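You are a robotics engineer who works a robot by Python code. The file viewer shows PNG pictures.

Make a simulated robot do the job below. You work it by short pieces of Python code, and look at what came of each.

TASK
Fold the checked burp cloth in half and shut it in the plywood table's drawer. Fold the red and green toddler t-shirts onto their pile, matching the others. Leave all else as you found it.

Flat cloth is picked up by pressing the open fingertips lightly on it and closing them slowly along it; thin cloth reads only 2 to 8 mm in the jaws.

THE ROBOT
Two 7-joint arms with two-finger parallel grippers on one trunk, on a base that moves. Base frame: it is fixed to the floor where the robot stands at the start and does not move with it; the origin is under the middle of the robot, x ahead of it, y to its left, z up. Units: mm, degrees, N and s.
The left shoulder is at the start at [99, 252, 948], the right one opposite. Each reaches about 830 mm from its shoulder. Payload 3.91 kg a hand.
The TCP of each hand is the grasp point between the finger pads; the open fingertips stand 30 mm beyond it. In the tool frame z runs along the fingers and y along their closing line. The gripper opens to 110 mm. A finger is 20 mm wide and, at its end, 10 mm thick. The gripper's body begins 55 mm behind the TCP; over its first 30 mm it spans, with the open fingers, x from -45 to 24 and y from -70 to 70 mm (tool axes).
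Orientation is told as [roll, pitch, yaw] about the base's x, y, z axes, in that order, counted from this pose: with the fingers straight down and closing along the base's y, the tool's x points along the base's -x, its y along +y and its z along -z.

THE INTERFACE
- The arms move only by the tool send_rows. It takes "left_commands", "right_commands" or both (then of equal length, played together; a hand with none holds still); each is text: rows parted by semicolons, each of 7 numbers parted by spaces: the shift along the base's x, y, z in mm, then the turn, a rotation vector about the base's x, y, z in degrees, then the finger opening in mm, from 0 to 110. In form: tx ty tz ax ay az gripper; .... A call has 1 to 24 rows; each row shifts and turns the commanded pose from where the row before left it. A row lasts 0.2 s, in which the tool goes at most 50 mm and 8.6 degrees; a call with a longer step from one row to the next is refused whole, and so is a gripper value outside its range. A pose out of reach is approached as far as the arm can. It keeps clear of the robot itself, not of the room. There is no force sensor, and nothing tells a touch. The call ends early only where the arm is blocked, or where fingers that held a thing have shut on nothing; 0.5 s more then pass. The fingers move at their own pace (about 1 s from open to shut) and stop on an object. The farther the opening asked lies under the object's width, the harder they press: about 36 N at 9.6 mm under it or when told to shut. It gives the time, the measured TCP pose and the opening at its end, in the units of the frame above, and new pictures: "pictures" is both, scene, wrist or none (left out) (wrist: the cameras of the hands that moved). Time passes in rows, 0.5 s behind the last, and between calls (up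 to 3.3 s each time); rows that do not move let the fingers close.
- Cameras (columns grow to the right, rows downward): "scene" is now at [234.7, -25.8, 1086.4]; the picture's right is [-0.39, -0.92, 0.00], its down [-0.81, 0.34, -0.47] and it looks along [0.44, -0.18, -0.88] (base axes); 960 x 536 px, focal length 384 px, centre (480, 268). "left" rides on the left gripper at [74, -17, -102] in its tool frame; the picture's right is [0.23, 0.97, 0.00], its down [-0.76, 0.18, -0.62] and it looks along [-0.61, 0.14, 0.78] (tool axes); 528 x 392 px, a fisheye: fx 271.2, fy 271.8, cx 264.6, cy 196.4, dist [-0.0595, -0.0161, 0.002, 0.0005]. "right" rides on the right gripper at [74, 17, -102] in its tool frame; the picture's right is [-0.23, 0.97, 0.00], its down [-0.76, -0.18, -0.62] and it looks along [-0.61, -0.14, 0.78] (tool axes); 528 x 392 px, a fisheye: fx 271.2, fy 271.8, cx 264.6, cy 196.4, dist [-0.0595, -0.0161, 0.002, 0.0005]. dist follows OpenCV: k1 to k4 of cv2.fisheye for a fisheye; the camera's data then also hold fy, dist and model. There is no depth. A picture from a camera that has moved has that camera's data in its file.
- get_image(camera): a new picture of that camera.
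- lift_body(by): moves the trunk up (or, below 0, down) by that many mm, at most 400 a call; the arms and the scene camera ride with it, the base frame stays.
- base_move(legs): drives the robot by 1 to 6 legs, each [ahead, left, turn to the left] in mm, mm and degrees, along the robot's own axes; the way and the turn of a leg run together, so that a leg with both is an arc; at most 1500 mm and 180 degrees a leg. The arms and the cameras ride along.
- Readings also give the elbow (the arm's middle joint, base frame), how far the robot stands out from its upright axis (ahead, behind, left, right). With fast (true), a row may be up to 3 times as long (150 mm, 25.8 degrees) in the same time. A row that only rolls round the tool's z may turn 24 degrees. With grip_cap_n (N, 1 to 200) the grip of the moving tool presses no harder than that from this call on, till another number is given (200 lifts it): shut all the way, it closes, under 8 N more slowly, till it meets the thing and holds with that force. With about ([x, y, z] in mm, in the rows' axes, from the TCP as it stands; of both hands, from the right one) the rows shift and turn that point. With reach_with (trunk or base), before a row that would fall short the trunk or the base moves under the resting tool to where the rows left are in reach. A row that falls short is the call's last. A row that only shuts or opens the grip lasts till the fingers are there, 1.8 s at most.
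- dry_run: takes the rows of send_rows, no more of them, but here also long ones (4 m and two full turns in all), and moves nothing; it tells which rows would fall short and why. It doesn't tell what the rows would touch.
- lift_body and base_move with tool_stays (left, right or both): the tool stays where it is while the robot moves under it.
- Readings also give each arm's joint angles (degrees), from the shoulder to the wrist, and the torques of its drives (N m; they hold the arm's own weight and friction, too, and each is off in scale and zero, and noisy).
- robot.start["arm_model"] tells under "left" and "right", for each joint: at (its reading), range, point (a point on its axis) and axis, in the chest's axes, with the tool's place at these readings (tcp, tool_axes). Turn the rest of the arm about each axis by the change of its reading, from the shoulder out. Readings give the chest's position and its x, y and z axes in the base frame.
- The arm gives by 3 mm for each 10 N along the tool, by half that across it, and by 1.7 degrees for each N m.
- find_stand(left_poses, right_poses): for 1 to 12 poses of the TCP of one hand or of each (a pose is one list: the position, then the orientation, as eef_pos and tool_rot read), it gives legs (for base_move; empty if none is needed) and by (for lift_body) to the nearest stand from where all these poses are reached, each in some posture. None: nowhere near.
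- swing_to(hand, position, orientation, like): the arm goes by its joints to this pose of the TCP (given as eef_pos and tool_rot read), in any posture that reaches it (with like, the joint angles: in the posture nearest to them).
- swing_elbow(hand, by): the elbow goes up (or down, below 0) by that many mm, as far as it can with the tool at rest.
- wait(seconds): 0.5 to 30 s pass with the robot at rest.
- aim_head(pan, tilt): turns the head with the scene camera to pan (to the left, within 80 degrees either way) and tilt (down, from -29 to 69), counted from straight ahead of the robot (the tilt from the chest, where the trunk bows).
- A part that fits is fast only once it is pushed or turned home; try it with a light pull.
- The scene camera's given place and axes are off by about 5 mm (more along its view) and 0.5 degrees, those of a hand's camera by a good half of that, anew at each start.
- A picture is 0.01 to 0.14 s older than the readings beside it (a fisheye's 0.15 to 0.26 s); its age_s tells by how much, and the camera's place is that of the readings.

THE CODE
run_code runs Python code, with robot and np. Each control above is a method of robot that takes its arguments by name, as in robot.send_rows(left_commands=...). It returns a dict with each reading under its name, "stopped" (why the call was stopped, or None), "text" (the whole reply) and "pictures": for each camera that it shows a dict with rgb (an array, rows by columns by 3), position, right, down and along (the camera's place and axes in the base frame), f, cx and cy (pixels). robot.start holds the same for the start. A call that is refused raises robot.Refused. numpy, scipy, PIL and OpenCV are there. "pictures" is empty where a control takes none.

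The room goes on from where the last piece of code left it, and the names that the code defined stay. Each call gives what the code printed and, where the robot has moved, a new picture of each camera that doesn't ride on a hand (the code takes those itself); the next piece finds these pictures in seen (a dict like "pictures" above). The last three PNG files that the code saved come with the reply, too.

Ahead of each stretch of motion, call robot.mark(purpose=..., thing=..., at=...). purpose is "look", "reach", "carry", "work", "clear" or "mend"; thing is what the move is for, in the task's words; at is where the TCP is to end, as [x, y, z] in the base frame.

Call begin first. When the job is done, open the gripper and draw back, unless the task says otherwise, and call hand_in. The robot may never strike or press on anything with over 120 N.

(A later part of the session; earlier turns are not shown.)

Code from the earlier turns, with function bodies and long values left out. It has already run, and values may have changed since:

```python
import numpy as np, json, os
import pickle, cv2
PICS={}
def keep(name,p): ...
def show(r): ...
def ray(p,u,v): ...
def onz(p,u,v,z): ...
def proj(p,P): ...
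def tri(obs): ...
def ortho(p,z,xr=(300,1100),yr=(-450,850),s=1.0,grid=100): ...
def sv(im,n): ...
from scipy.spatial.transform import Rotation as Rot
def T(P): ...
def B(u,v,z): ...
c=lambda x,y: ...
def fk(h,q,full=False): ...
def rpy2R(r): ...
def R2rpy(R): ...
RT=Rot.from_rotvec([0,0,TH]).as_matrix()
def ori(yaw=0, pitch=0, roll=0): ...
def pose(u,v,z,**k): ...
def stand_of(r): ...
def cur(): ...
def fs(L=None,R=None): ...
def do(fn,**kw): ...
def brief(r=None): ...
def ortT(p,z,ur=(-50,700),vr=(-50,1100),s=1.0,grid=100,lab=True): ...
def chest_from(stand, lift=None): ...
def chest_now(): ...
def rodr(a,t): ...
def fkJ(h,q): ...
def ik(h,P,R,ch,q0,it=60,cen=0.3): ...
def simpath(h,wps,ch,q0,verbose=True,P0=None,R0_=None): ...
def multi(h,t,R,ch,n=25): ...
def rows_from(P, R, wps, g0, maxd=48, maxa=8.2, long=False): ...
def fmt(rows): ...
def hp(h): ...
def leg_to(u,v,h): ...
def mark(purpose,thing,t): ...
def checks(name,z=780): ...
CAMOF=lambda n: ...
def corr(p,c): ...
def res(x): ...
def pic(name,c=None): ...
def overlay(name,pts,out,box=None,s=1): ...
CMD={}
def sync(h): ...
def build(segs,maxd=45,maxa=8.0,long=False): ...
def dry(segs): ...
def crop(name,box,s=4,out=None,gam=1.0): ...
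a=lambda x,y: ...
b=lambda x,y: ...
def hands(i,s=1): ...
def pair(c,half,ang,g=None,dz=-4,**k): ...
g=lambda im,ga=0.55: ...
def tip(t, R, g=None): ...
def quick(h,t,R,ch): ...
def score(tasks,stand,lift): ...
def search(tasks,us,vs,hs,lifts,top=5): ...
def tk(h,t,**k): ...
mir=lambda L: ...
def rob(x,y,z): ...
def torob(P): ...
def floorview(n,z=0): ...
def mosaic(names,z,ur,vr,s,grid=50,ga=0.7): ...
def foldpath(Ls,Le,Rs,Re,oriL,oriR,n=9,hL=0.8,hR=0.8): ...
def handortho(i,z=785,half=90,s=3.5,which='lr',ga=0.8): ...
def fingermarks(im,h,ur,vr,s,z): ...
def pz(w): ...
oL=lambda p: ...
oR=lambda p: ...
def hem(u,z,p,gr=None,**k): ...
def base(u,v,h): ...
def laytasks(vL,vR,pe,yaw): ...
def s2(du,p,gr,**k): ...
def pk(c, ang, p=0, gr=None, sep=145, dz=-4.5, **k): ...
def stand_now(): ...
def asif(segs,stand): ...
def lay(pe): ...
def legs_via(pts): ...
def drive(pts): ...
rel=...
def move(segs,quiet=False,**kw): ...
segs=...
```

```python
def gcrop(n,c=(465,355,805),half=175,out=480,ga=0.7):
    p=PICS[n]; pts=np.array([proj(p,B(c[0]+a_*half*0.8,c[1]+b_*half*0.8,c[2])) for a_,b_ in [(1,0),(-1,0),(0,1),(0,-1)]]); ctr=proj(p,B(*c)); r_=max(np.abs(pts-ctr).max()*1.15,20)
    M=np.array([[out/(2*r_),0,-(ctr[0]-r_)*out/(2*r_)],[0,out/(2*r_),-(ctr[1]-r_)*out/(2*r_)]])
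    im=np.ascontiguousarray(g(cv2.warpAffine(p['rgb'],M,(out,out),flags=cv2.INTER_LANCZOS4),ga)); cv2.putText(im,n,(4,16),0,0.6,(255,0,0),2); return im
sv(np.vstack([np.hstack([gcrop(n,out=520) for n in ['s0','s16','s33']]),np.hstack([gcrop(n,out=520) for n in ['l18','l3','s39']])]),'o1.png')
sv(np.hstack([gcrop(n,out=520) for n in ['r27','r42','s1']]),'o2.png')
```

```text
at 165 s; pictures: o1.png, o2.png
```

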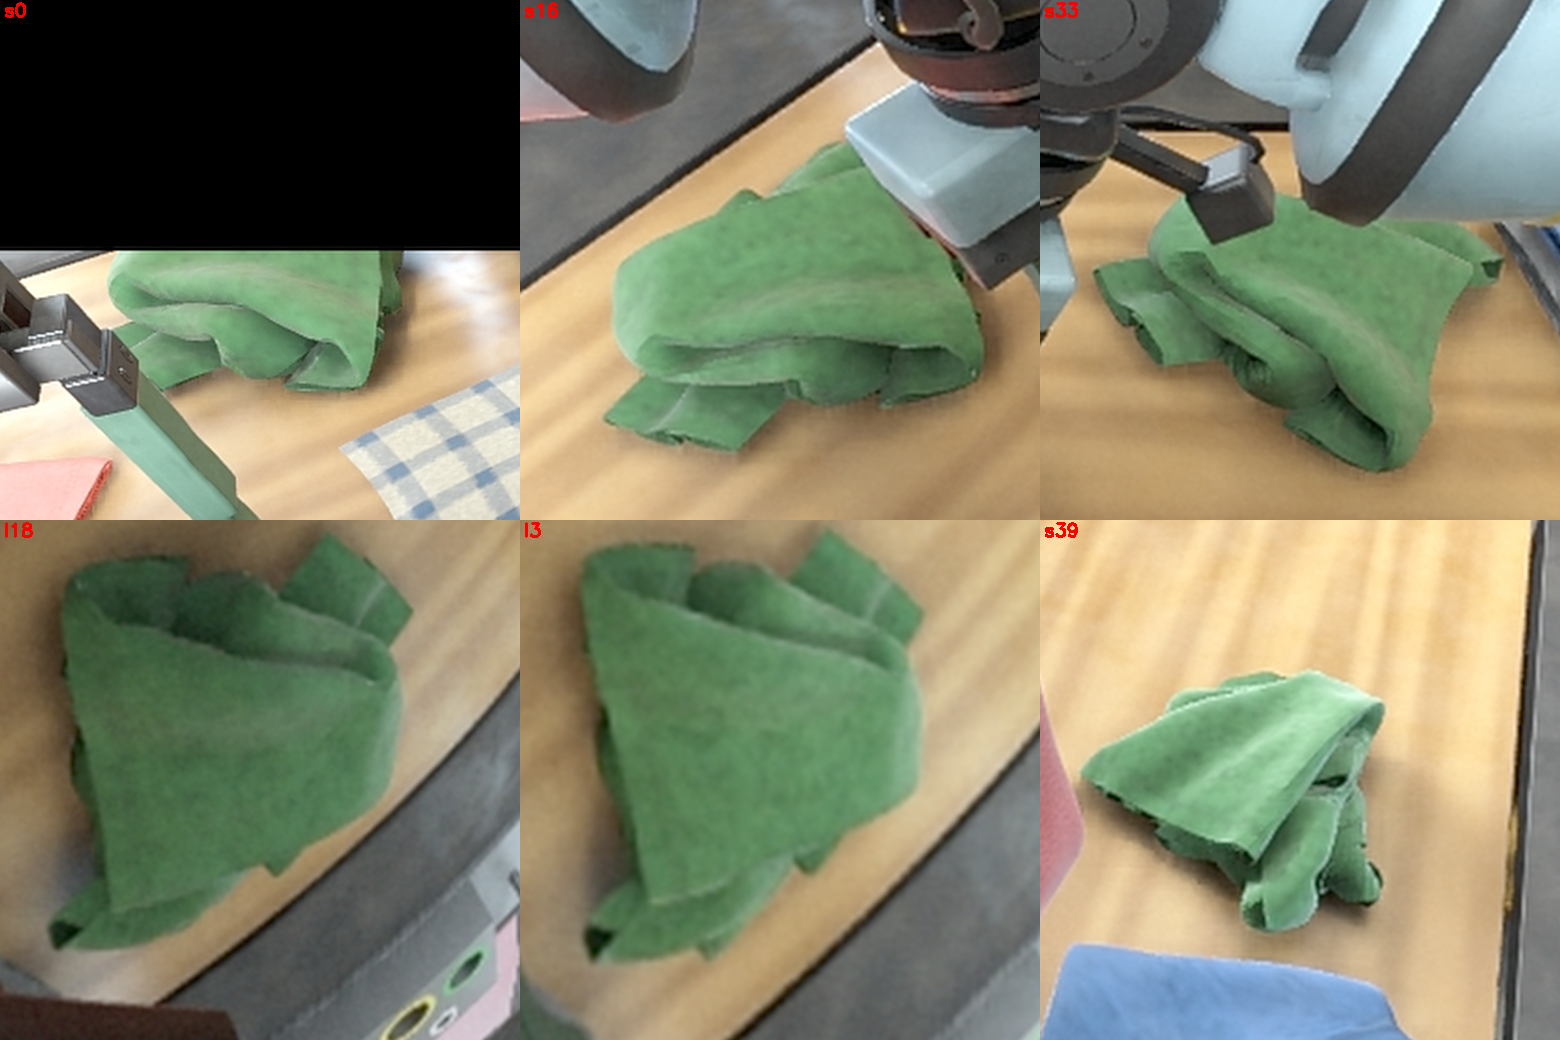

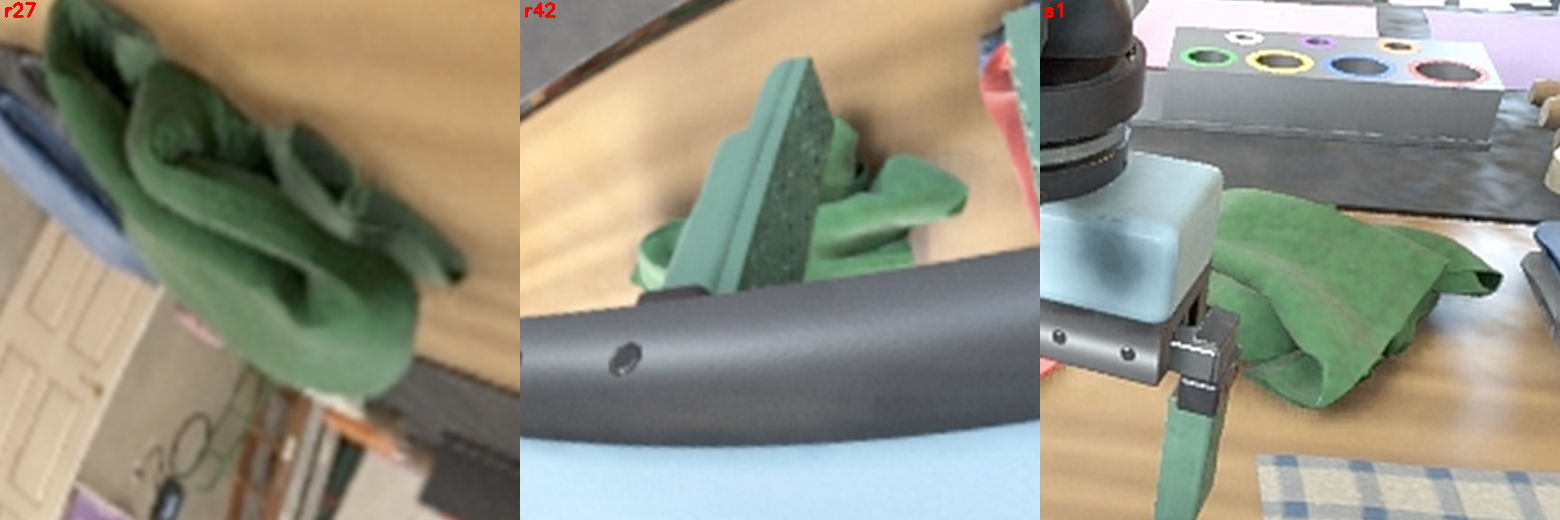

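```python
def zoom(n,box,s,ga=0.7,step=10):
    im=np.ascontiguousarray(g(cv2.resize(PICS[n]['rgb'][box[1]:box[3],box[0]:box[2]],None,fx=s,fy=s,interpolation=cv2.INTER_LANCZOS4),ga))
    for x_ in range(int(np.ceil(box[0]/step)*step),box[2],step):
        c_=int((x_-box[0]+.5)*s); cv2.line(im,(c_,0),(c_,6),(255,0,0),1)
        if x_%(2*step)==0: cv2.putText(im,str(x_),(c_-12,18),0,0.4,(255,0,0),1)
    for y_ in range(int(np.ceil(box[1]/step)*step),box[3],step):
        c_=int((y_-box[1]+.5)*s); cv2.line(im,(0,c_),(6,c_),(255,0,0),1)
        if y_%(2*step)==0: cv2.putText(im,str(y_),(8,c_+4),0,0.4,(255,0,0),1)
    return im
sv(np.vstack([np.hstack([zoom('s31',(640,180,800,300),5),zoom('s15',(135,140,295,260),5) if 0 else zoom('s18',(135,142,295,262),5)]),np.hstack([zoom('l18',(360,110,520,250),5),zoom('s39',(460,100,620,240),5)])]),'o1.png')
sv(np.hstack([zoom('s0',(90,0,270,90),5),zoom('s29',(625,140,785,250),4)[:450//1] if 0 else zoom('s29',(660,160,780,250),5)]),'o2.png')
```

```text
at 165 s; pictures: o1.png, o2.png
```

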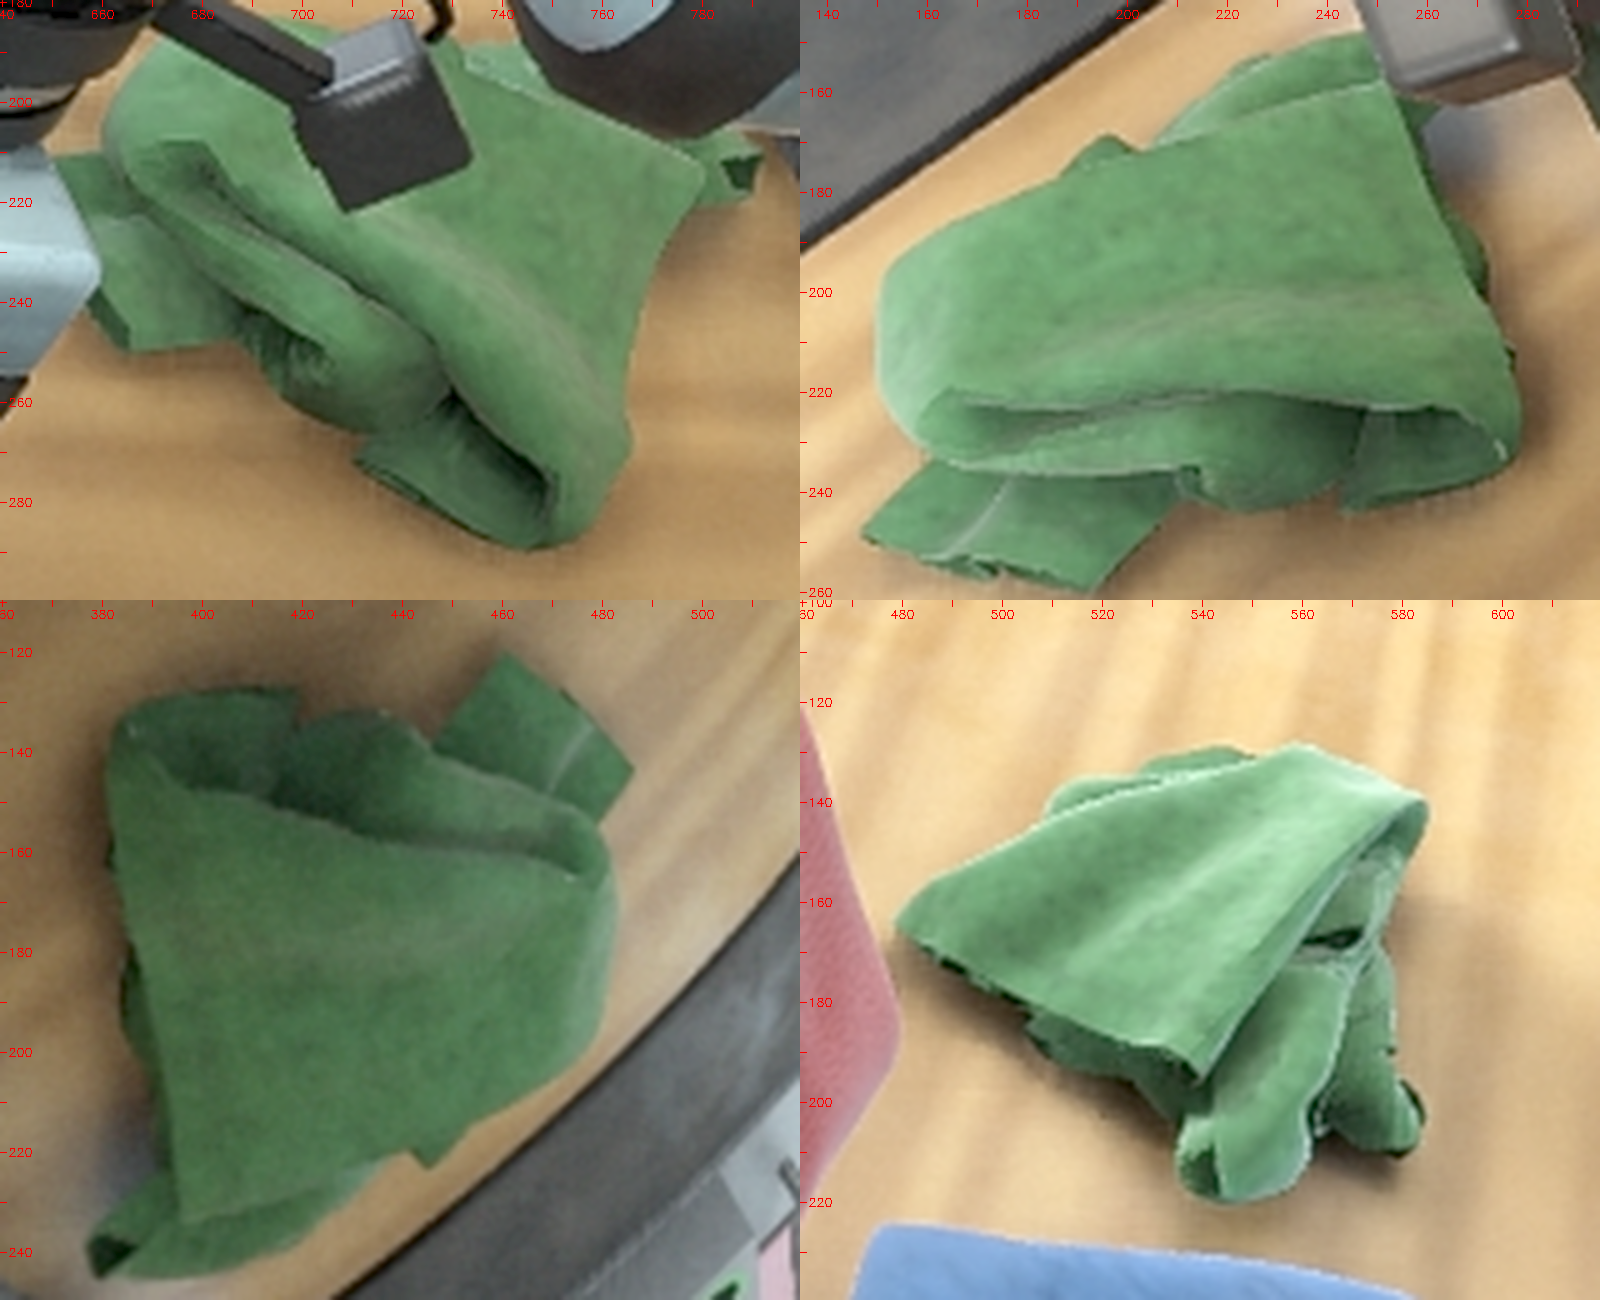

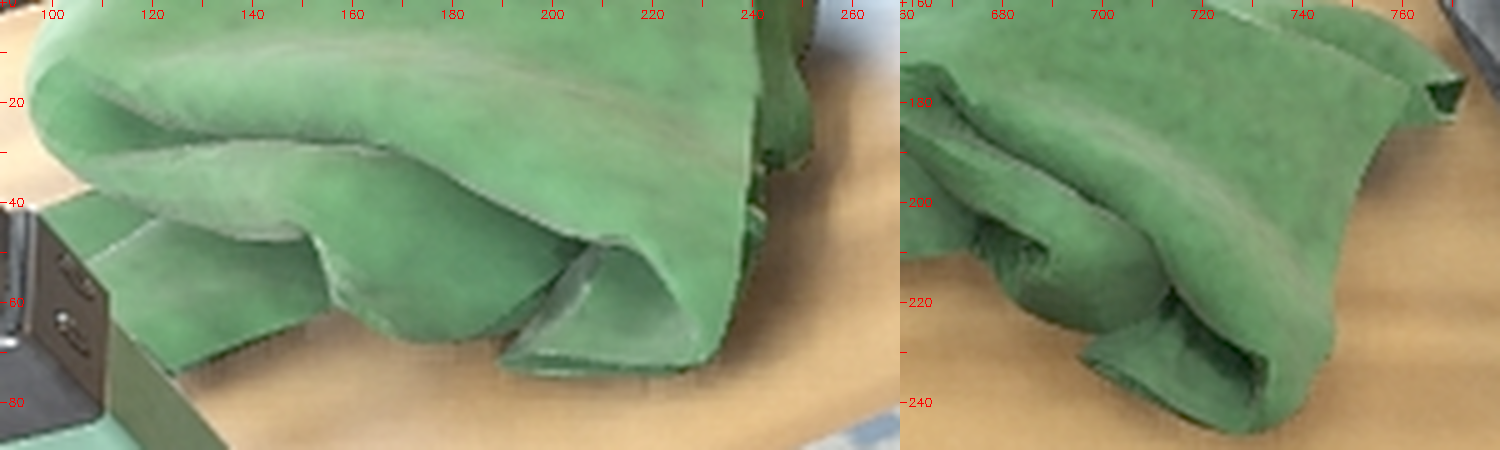

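```python
for nm,o in dict(A=[('s31',780.5,213),('l18',396,234),('s39',539.5,195),('s29',761.5,178),('s18',252,158)],
  B=[('s31',710.5,271),('s18',242.5,244),('l18',419,127),('s0',189.5,72.5),('s29',696,231)],
  tip=[('s31',752,288),('l18',383,131),('s39',479,165),('s0',230,73)],
  slL1=[('s31',665.5,250),('s18',193.5,259),('l18',460.5,120),('s0',124,74)],slL2=[('s18',147,249),('l18',486,143)],
  slR=[('s31',792,211),('l18',380,245),('s29',772.5,175)],
  inner=[('s31',729,259),('s0',208,49),('s18',248,223)],far=[('s18',196,169),('l18',445,223),('s39',581,210)]).items():
    X,e=tri(o); print(nm,T(X).round(),e)
```

```text
A [448. 267. 821.] [0.3, 1.3, 0.6, 2.0, 1.2]
B [360. 388. 783.] [0.8, 0.8, 0.7, 0.8, 0.7]
tip [325. 345. 788.] [6.3, 2.0, 1.9, 4.6]
slL1 [400. 449. 785.] [0.5, 1.4, 2.1, 1.5]
slL2 [477. 476. 785.] [1.6, 1.6]
slR [466. 230. 806.] [1.3, 0.5, 1.1]
inner [380. 355. 789.] [0.5, 1.2, 1.6]
far [540. 321. 784.] [11.6, 19.1, 30.6]
at 165 s; pictures: none, as the robot has not moved
```

```python
mark('reach',"the green t-shirt (hem corners)",(430,272,840))
drive([(50,-365,90),(-345,50,0),(-170,420,0)])
pic('s43');pic('l43');pic('r43'); hands(43,1.4); brief()
```

```text
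legs [[60.7, 452.0, -13.9], [15.7, 636.2, -90.0], [175.0, 370.0, 0.0]] stopped None t 178.7 stand [-194.2  415.5    1.8]
t 178.7 stopped None
left T [261.6 598.3 969.7] z [-0.01  0.   -1.  ] y [-0.92  0.38  0.01] g 43.1 q [119.3, 41.0, -90.8, 112.0, -87.1, 90.5, -43.5] elb [ 126.  875. 1157.] tau [15.57, -0.09, 9.19, -1.14, 0.19, 0.11, -0.05]
right T [337.  193.3 973.1] z [-0.    0.01 -1.  ] y [-0.92  0.38  0.01] g 42.9 q [115.7, 45.6, -85.9, 99.0, 90.6, -93.7, -12.4] elb [ 138.  -41. 1143.] tau [16.91, 0.65, 8.76, 0.34, 0.03, -0.06, 0.01]
base [-194.  415.] head 1.8 chest [-149.  418. 1152.] tilt 26.2 trunk [-406.0, 108.0] out [580.0, 290.0, 510.0, 540.0] head [0.0, 58.1]
at 179 s; pictures: scene, hands.png
```

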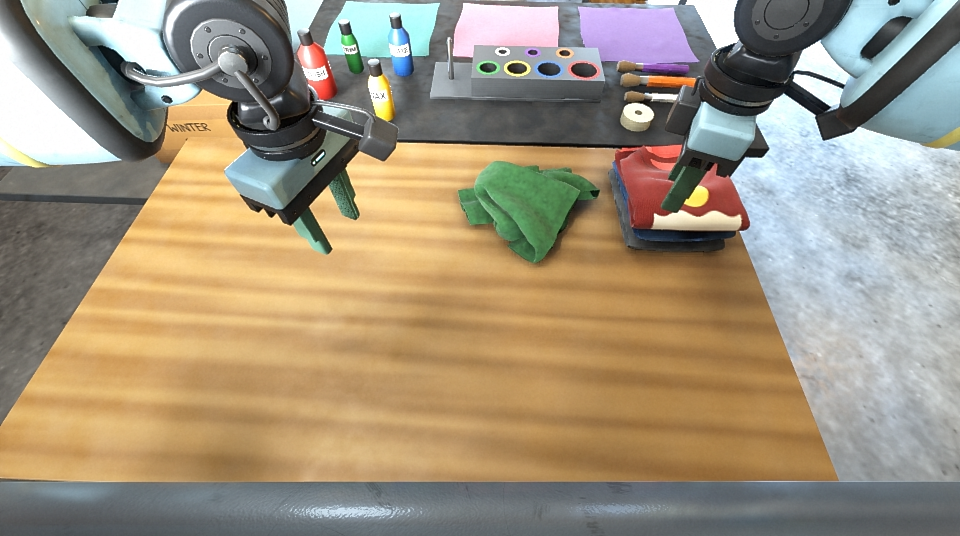

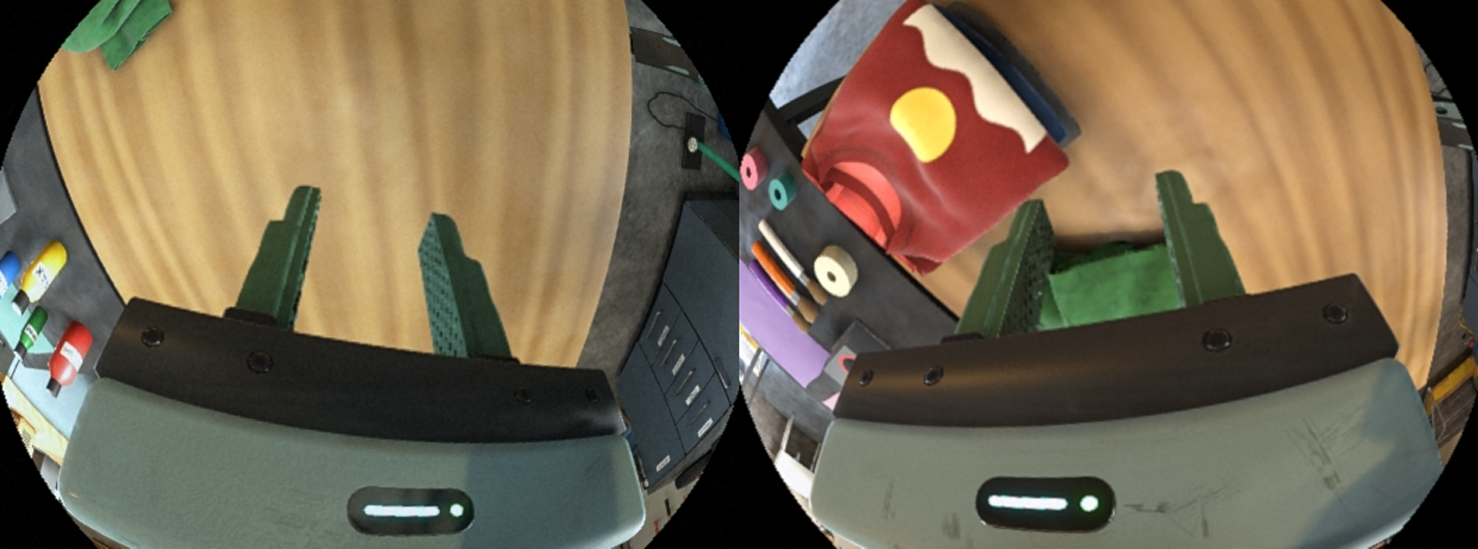

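```python
def orit(az,tilt,yaw):
    # fingers lean by tilt toward azimuth az; yaw is counted from that azimuth
    return Rot.from_rotvec([0,0,np.radians(az)]).as_matrix()@ori(yaw=yaw,pitch=tilt)
RA=orit(14,52,90); zA=RT.T@RA[:,2]
tA=np.array([450,279,816.])
segs=[dict(R=tip(tA-110*zA+[0,0,30],orit(8,35,78),34),L=tip((310,520,900),ori(yaw=25,roll=-5),36)),dict(R=tip(tA-55*zA,RA,34),L=tip((345,470,880),ori(yaw=0,roll=-8),36))]
dry(segs+[dict(R=tip(tA,RA))])
move(segs)
pic('s44');pic('l44');pic('r44'); hands(44,1.4)
overlay('r44',[B(448,267,821),B(*tA)],'c1.png',(130,20,400,260),4)
```

```text
DRY every row is in reach
left T [344.5 473.7 910.1] dev [-0.5 -0.5  0.4] ang 0.4 g 37.2 q [ 111.   19.  -90.   84.  -91.   81. -117.] tau [18.28, 0.52, 9.01, 0.0, 0.17, -0.11, -0.03]
right T [385.5 262.6 867.6] dev [ 0.5 -0.2 -0.7] ang 0.2 g 33.8 q [ 99.  47. -98. 114.  17. -56.  -9.] tau [15.67, 0.95, 8.51, 2.27, -0.61, -0.03, -0.05]
t 181.1 rows 10
at 181 s; pictures: scene, hands.png, c1.png
```

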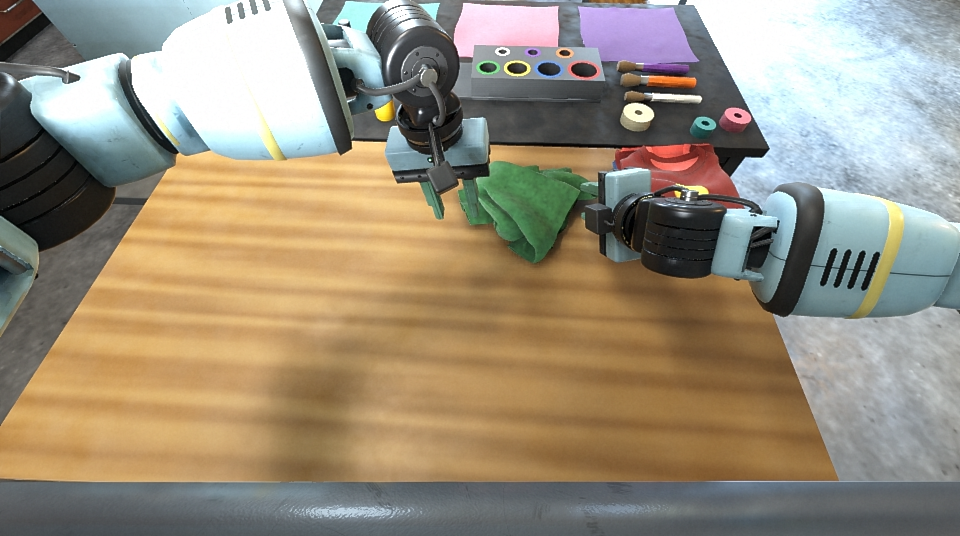

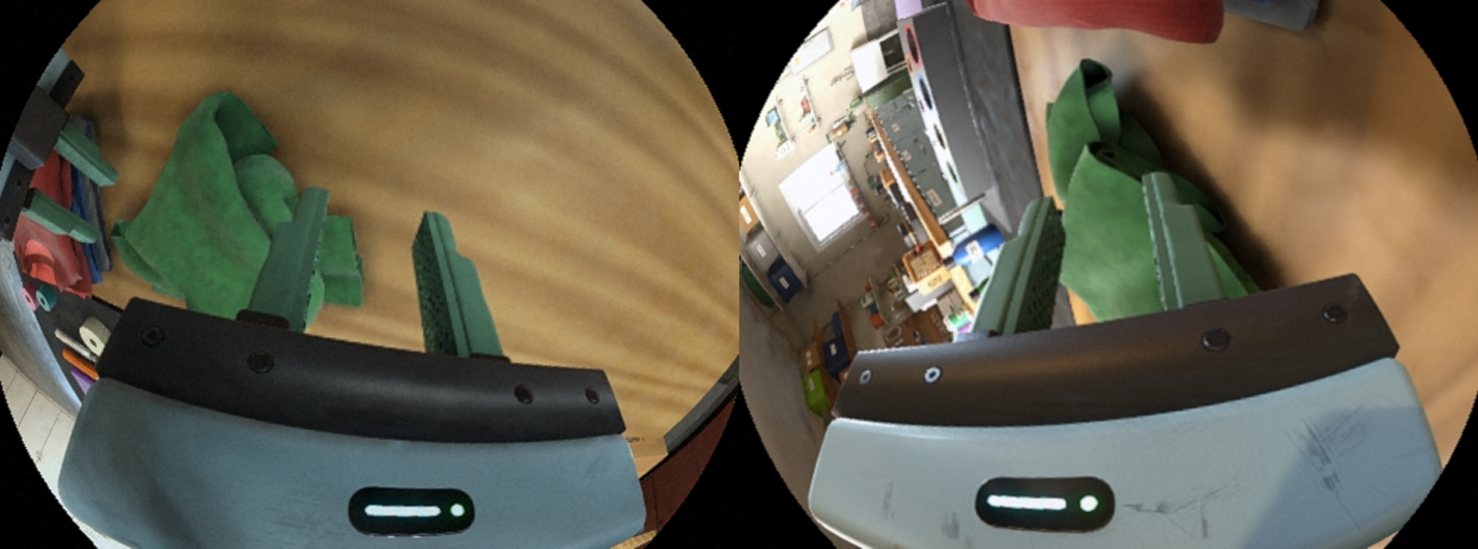

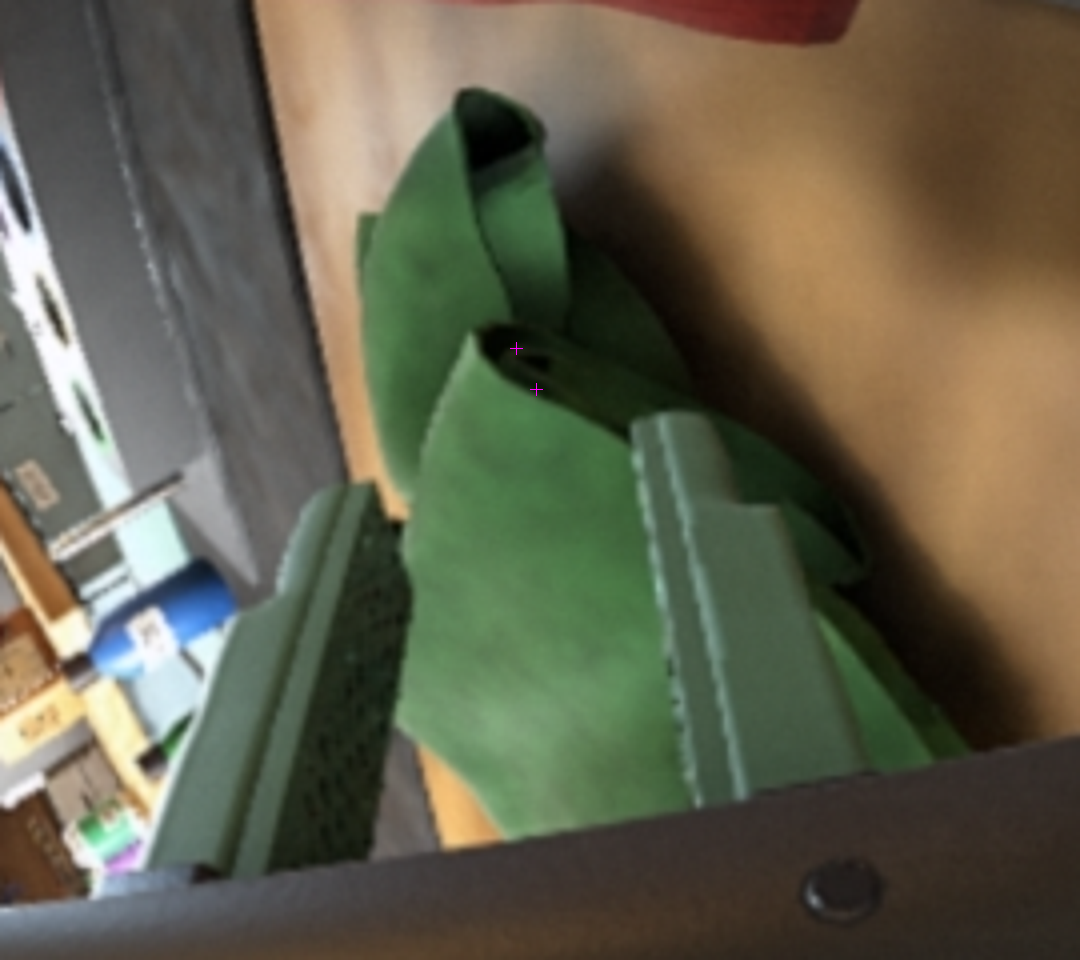

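```python
X,e=tri([('r44',248.7,103.7),('s39',539.5,195),('s29',761.5,178)]); print(T(X).round(),e)
RA=orit(20,60,90); zA=RT.T@RA[:,2]; tA=np.array([455,282,820.])
move([dict(R=tip(tA-28*zA+[0,-3,-2],RA,30),n=3)])
pic('r45'); overlay('r45',[B(448,267,827),B(*tA)],'c1.png',(130,20,400,260),4)
```

```text
[449. 265. 823.] [4.5, 0.5, 4.2]
right T [408.3 262.7 846.5] dev [ 0.5  0.9 -0.5] ang 0.2 g 31.0 q [ 93.  47. -97. 107.   3. -44.  -6.] tau [14.67, 2.89, 7.87, 2.46, -0.7, 0.06, -0.06]
t 182.1 rows 3
at 182 s; pictures: scene, c1.png
```

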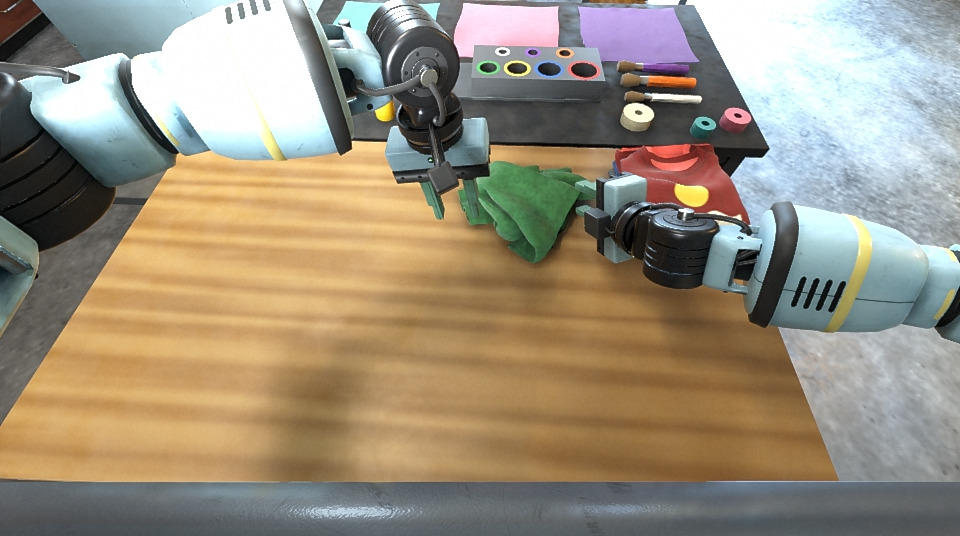

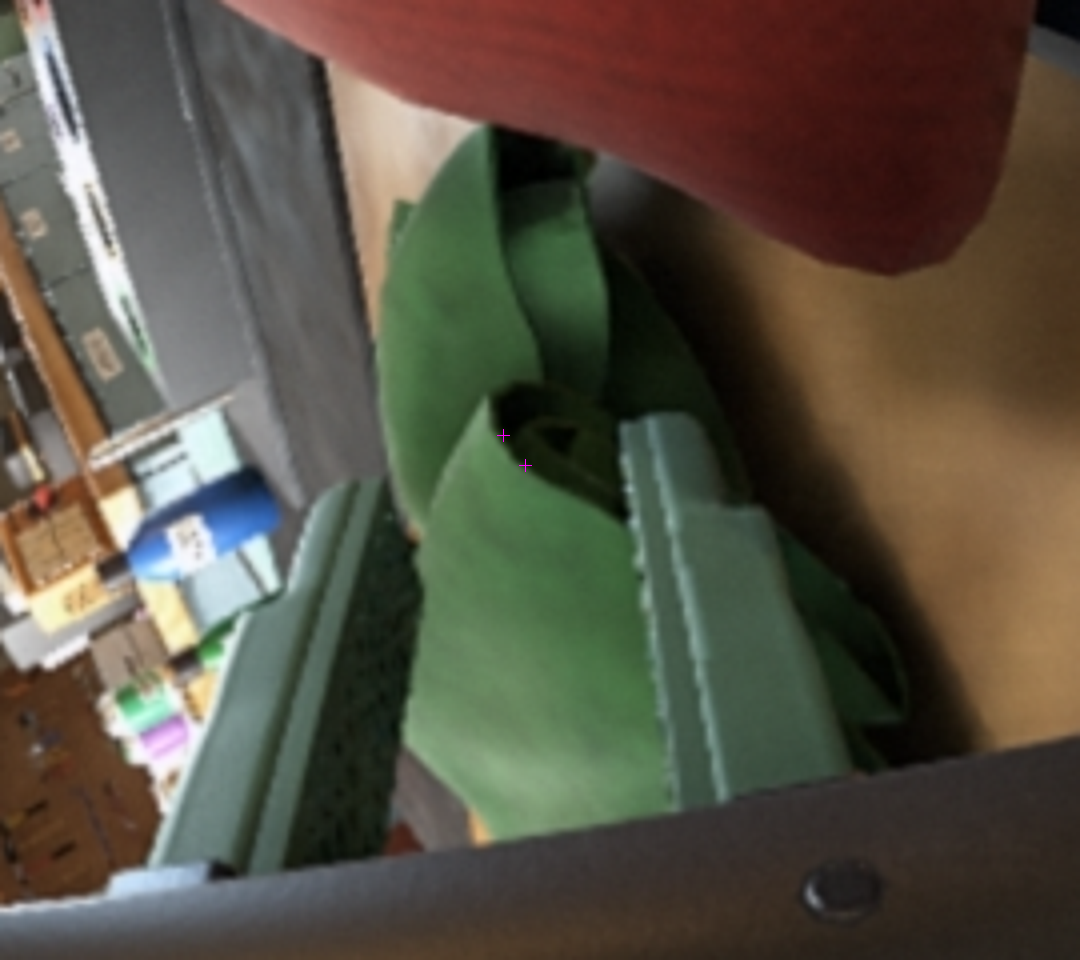

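```python
yA=RT.T@RA[:,1]; print(yA)
move([dict(R=tip(tA+2*yA+[0,-2,0],RA,34),n=2)])
pic('r46'); sv(zoom('r46',(150,30,380,240),4,0.7),'c1.png')
```

```text
[-0.46984631 -0.17101007 -0.8660254 ]
right T [430.1 271.6 833.1] dev [ 0.4  0.8 -0.2] ang 0.2 g 33.8 q [ 94.  43. -98. 101.   3. -42.  -5.] tau [15.9, 2.53, 8.43, 2.73, -0.58, -0.11, -0.03]
t 183.1 rows 2
at 183 s; pictures: scene, c1.png
```

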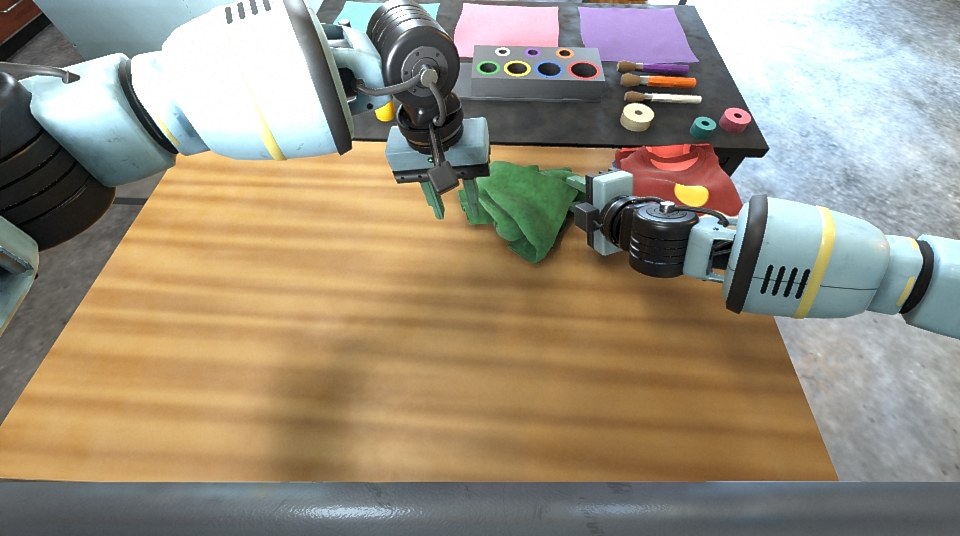

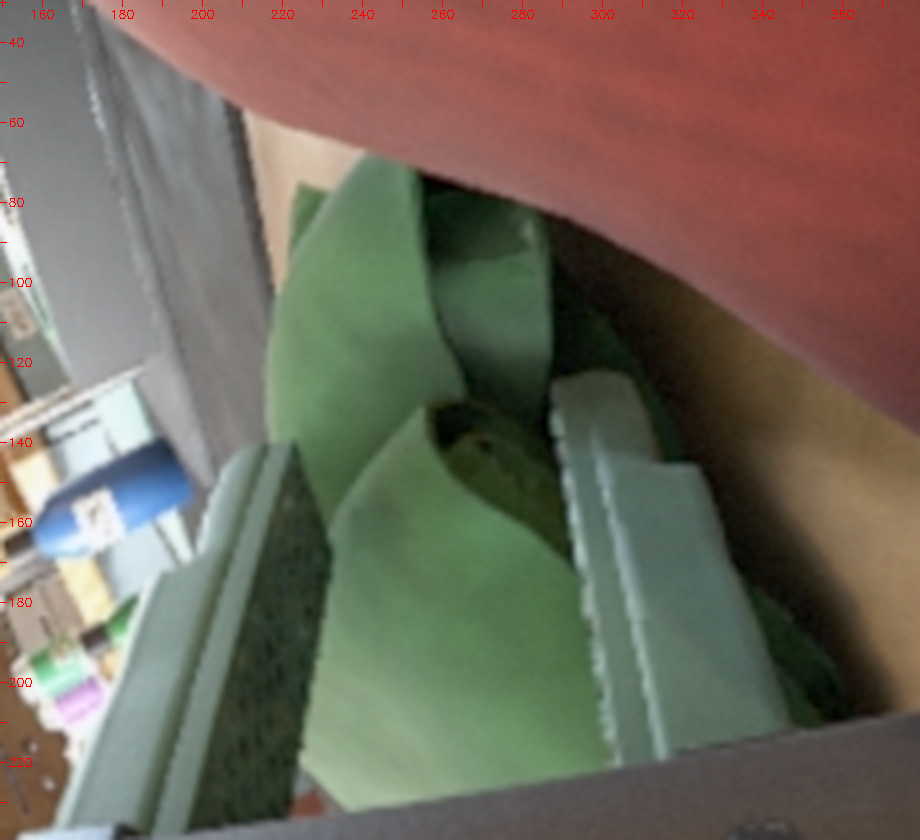

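```python
def intool(h,X): P,R=hp(h); return (R.T@(X-P)).round(1)
X,e=tri([('r44',248.7,103.7),('r45',252,119.5),('r46',256,131)]); print(T(X).round(),e,intool('right',X))
pic('l46'); pic('s46'); sv(zoom('l46',(0,60,200,240),5,0.7),'c1.png')
X2,e=tri([('r46',256,131),('s39',539.5,195),('s29',761.5,178)]); print(T(X2).round(),e,intool('right',X2))
```

```text
[463. 272. 819.] [0.2, 2.5, 2.3] [11.1 -3.4 33.8]
[450. 263. 821.] [4.3, 2.5, 3.5] [14.6  2.8 19.7]
at 183 s; pictures: c1.png
```

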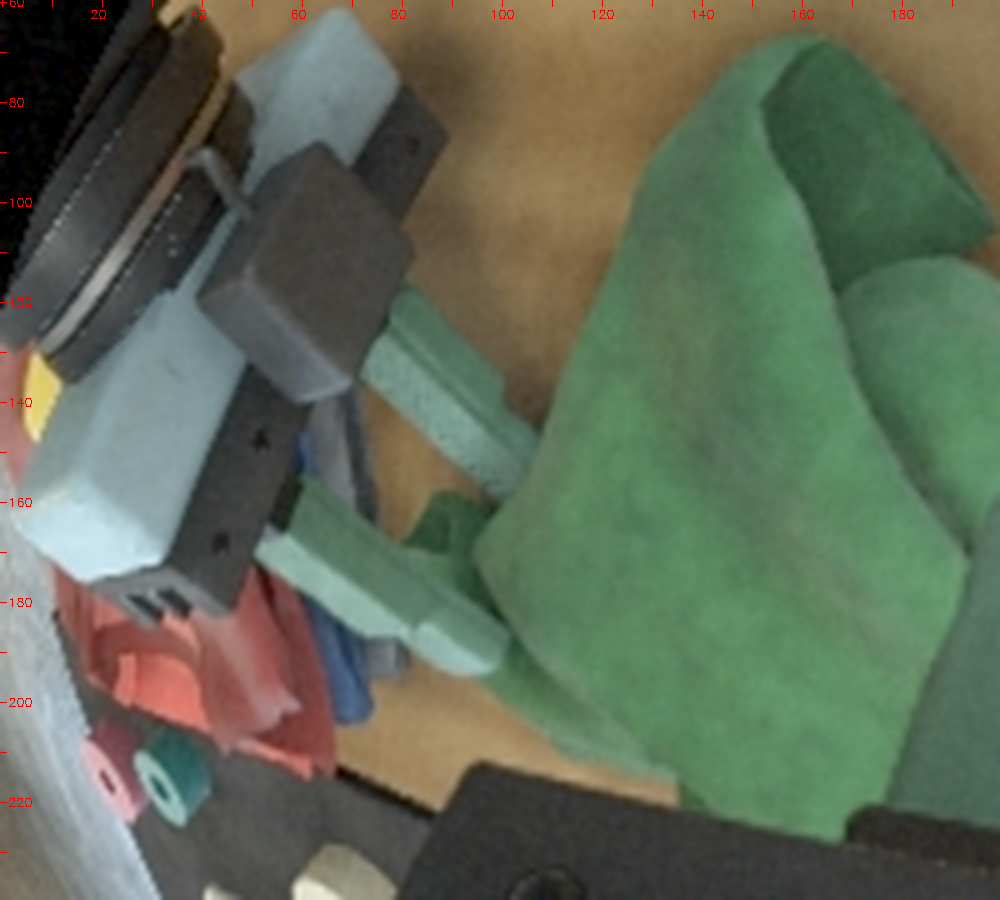

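```python
tA2=tA+2*yA+[6,1,0]
move([dict(R=tip(tA2,RA,34)),dict(R=(None,None,0))])
mark('work',"the green t-shirt (spread it out)",(400,270,920))
move([dict(R=tip(tA2+[-10,0,30],RA),n=2),dict(R=tip(tA2+[-35,0,85],orit(15,50,90)),n=2)])
pic('s47');pic('l47');pic('r47'); hands(47,1.4)
```

```text
right T [435.9 274.4 833. ] dev [ 0.2  0.6 -0.3] ang 0.2 g 3.4 q [ 94.  42. -98.  99.   4. -41.  -6.] tau [16.91, 1.48, 8.38, 2.23, -0.52, -0.12, -0.04]
t 184.0 rows 2
right T [402.8 276.4 922.2] dev [-0.  -0.3 -0.4] ang 0.3 g 3.2 q [109.  44. -99. 113.  30. -58. -14.] tau [16.41, 0.39, 9.02, 0.92, -0.51, 0.02, 0.0]
t 185.3 rows 4
at 186 s; pictures: scene, hands.png
```

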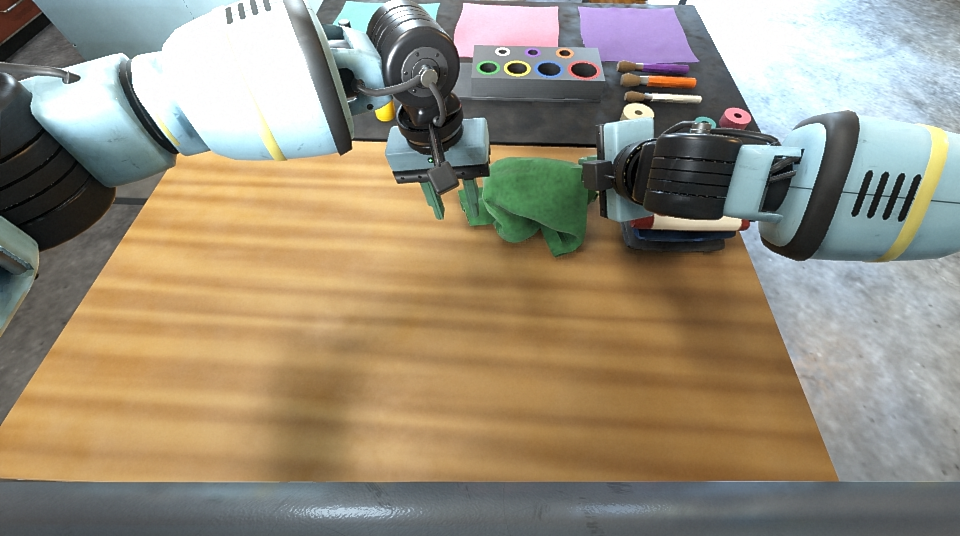

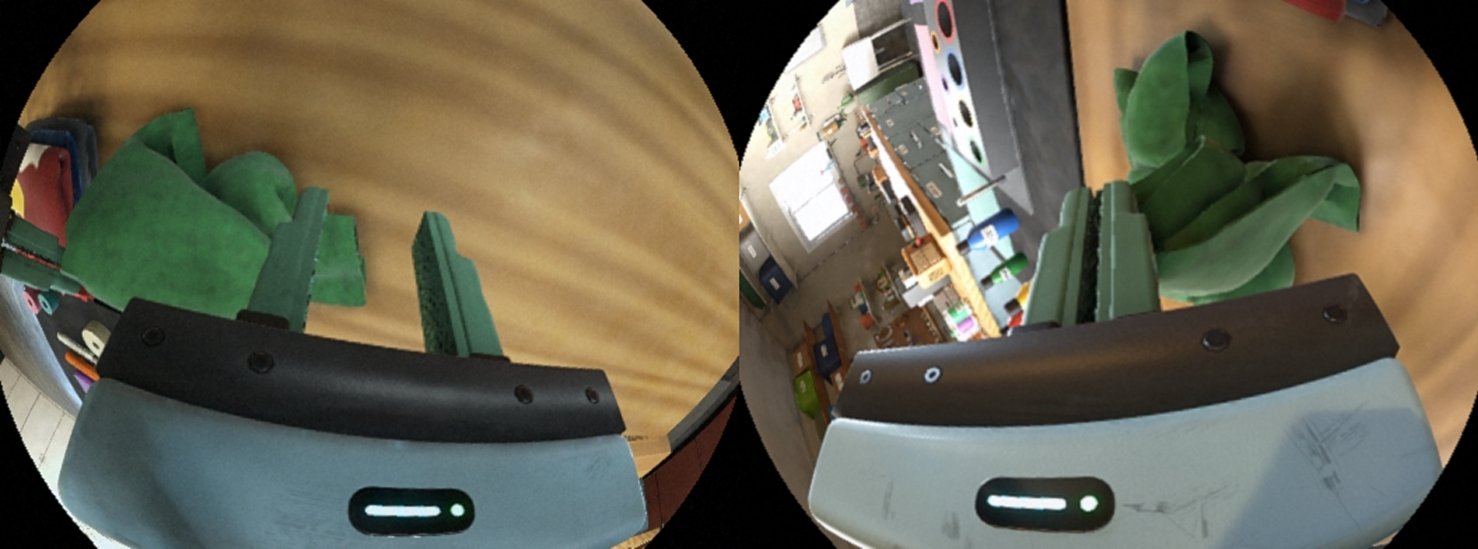

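```python
sv(mosaic(['s47','l47','r47'],785,(290,590),(200,500),1.7,50,0.6),'o1.png')
sv(np.hstack([zoom('s47',(490,170,610,270),6,0.6),zoom('l47',(60,60,200,160),6,0.6)]),'c1.png')
sv(zoom('r47',(280,80,460,230),6,0.6),'c2.png')
```

```text
at 186 s; pictures: o1.png, c1.png, c2.png
```

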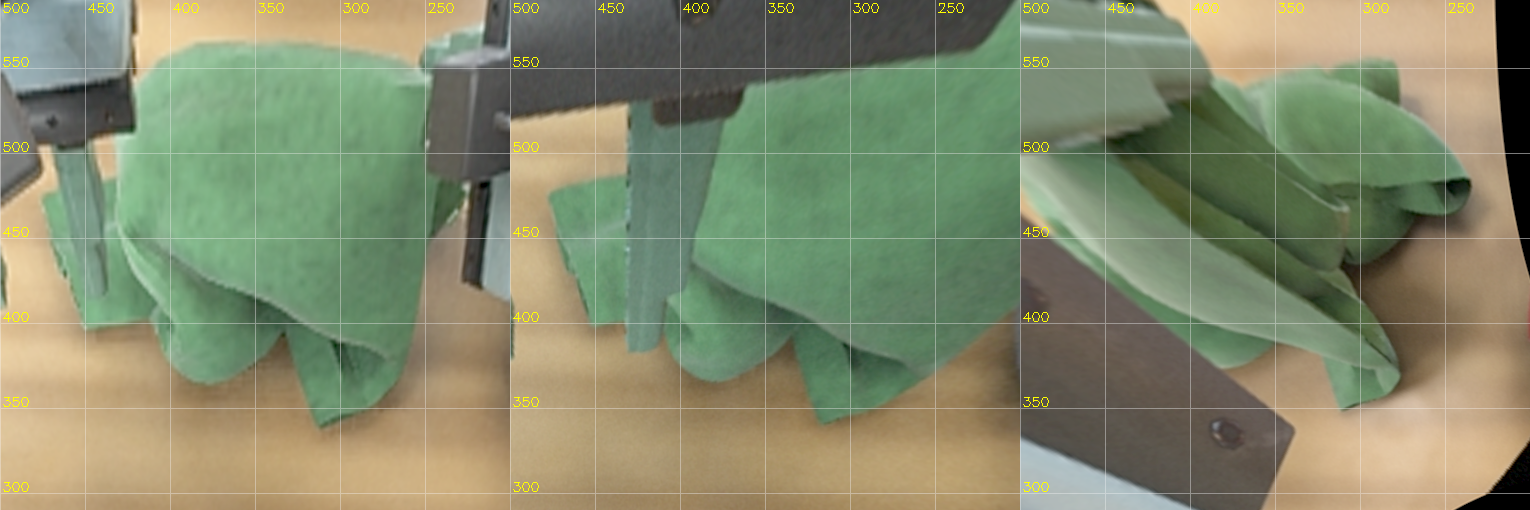

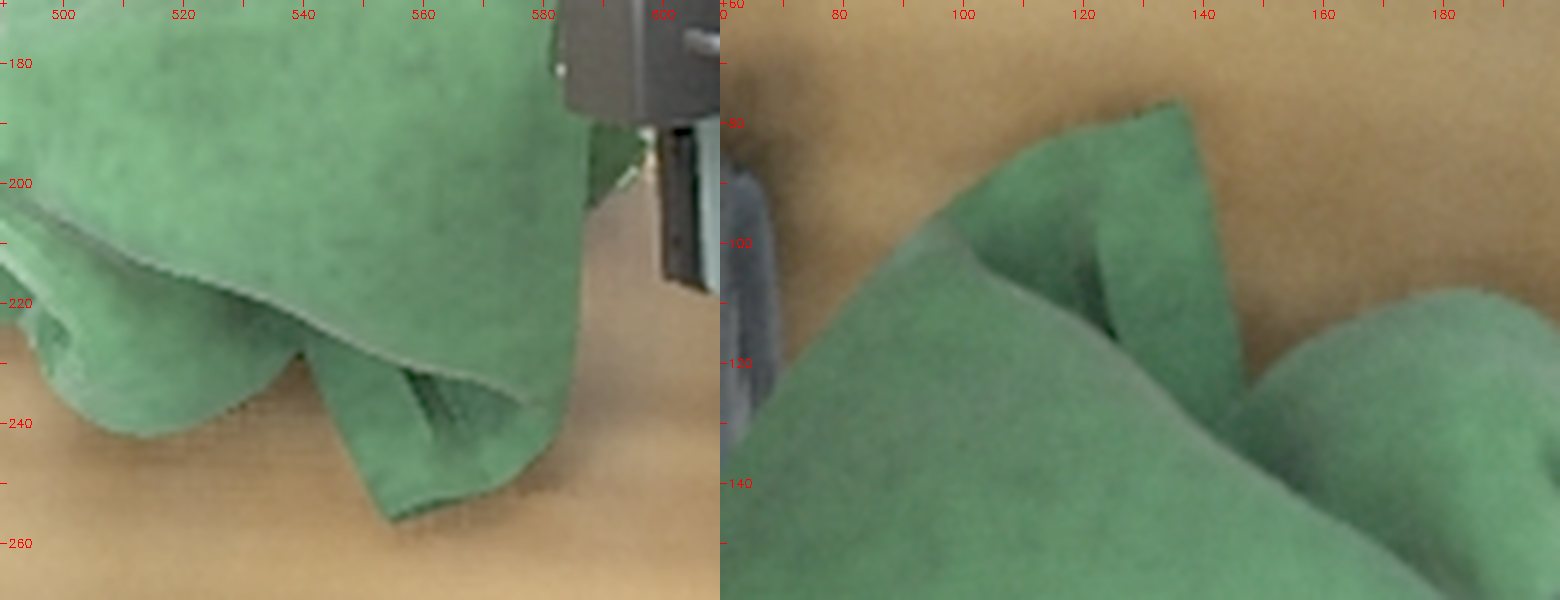

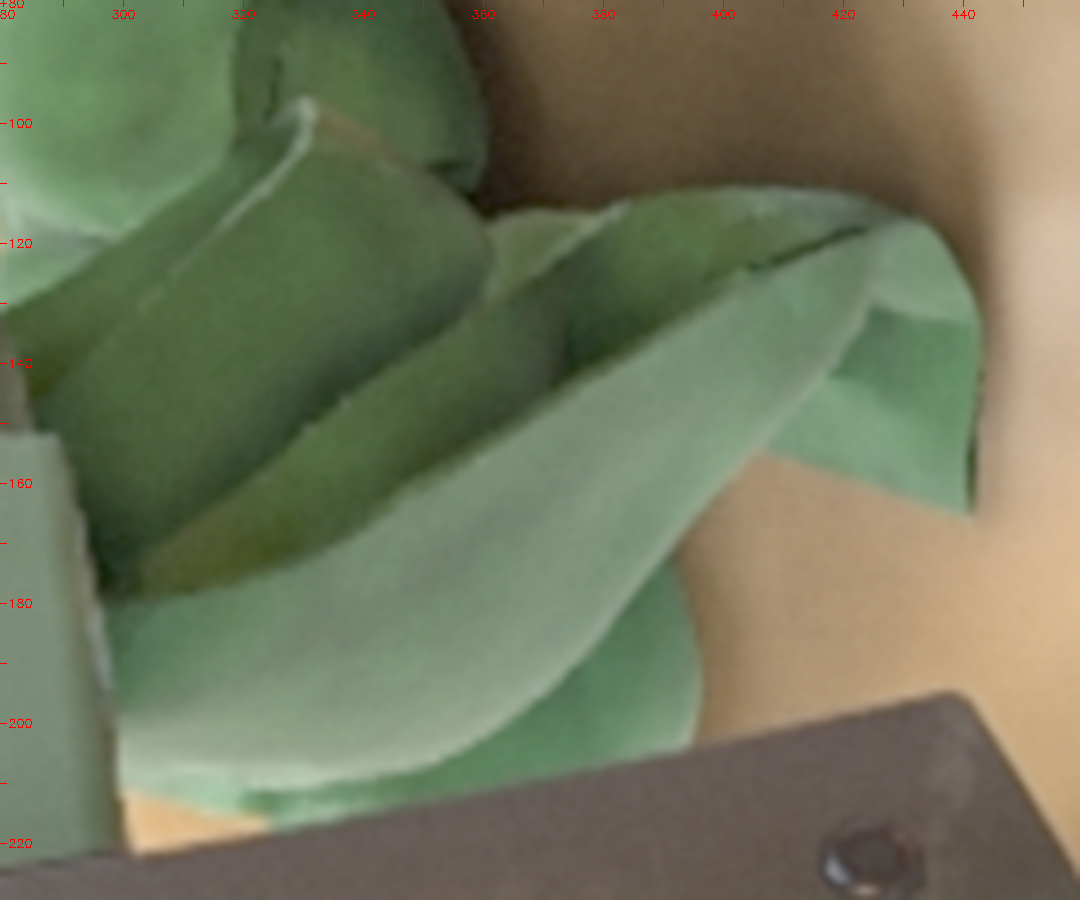

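```python
tAh=tA2+[-35,0,85]
RB=orit(20,22,0)@Rot.from_rotvec([np.radians(2),0,0]).as_matrix(); print((RT.T@RB).round(2))
cB=np.array([355,318,0])+np.array([0.34,-0.94,0])*(25-19)+np.array([-0.34,0.94,0])*3.7
segs=[dict(R=tip(tAh,orit(75,48,90)),L=tip((325,410,865),orit(10,12,0),38)),dict(L=tip((cB[0]-6,cB[1]+3,808),RB,38))]
dry(segs+[dict(L=tip((cB[0],cB[1],778),RB,38))])
```

```text
[[-0.87 -0.33  0.36]
 [-0.32  0.94  0.1 ]
 [-0.37 -0.03 -0.93]]
DRY every row is in reach
at 186 s; pictures: scene
```

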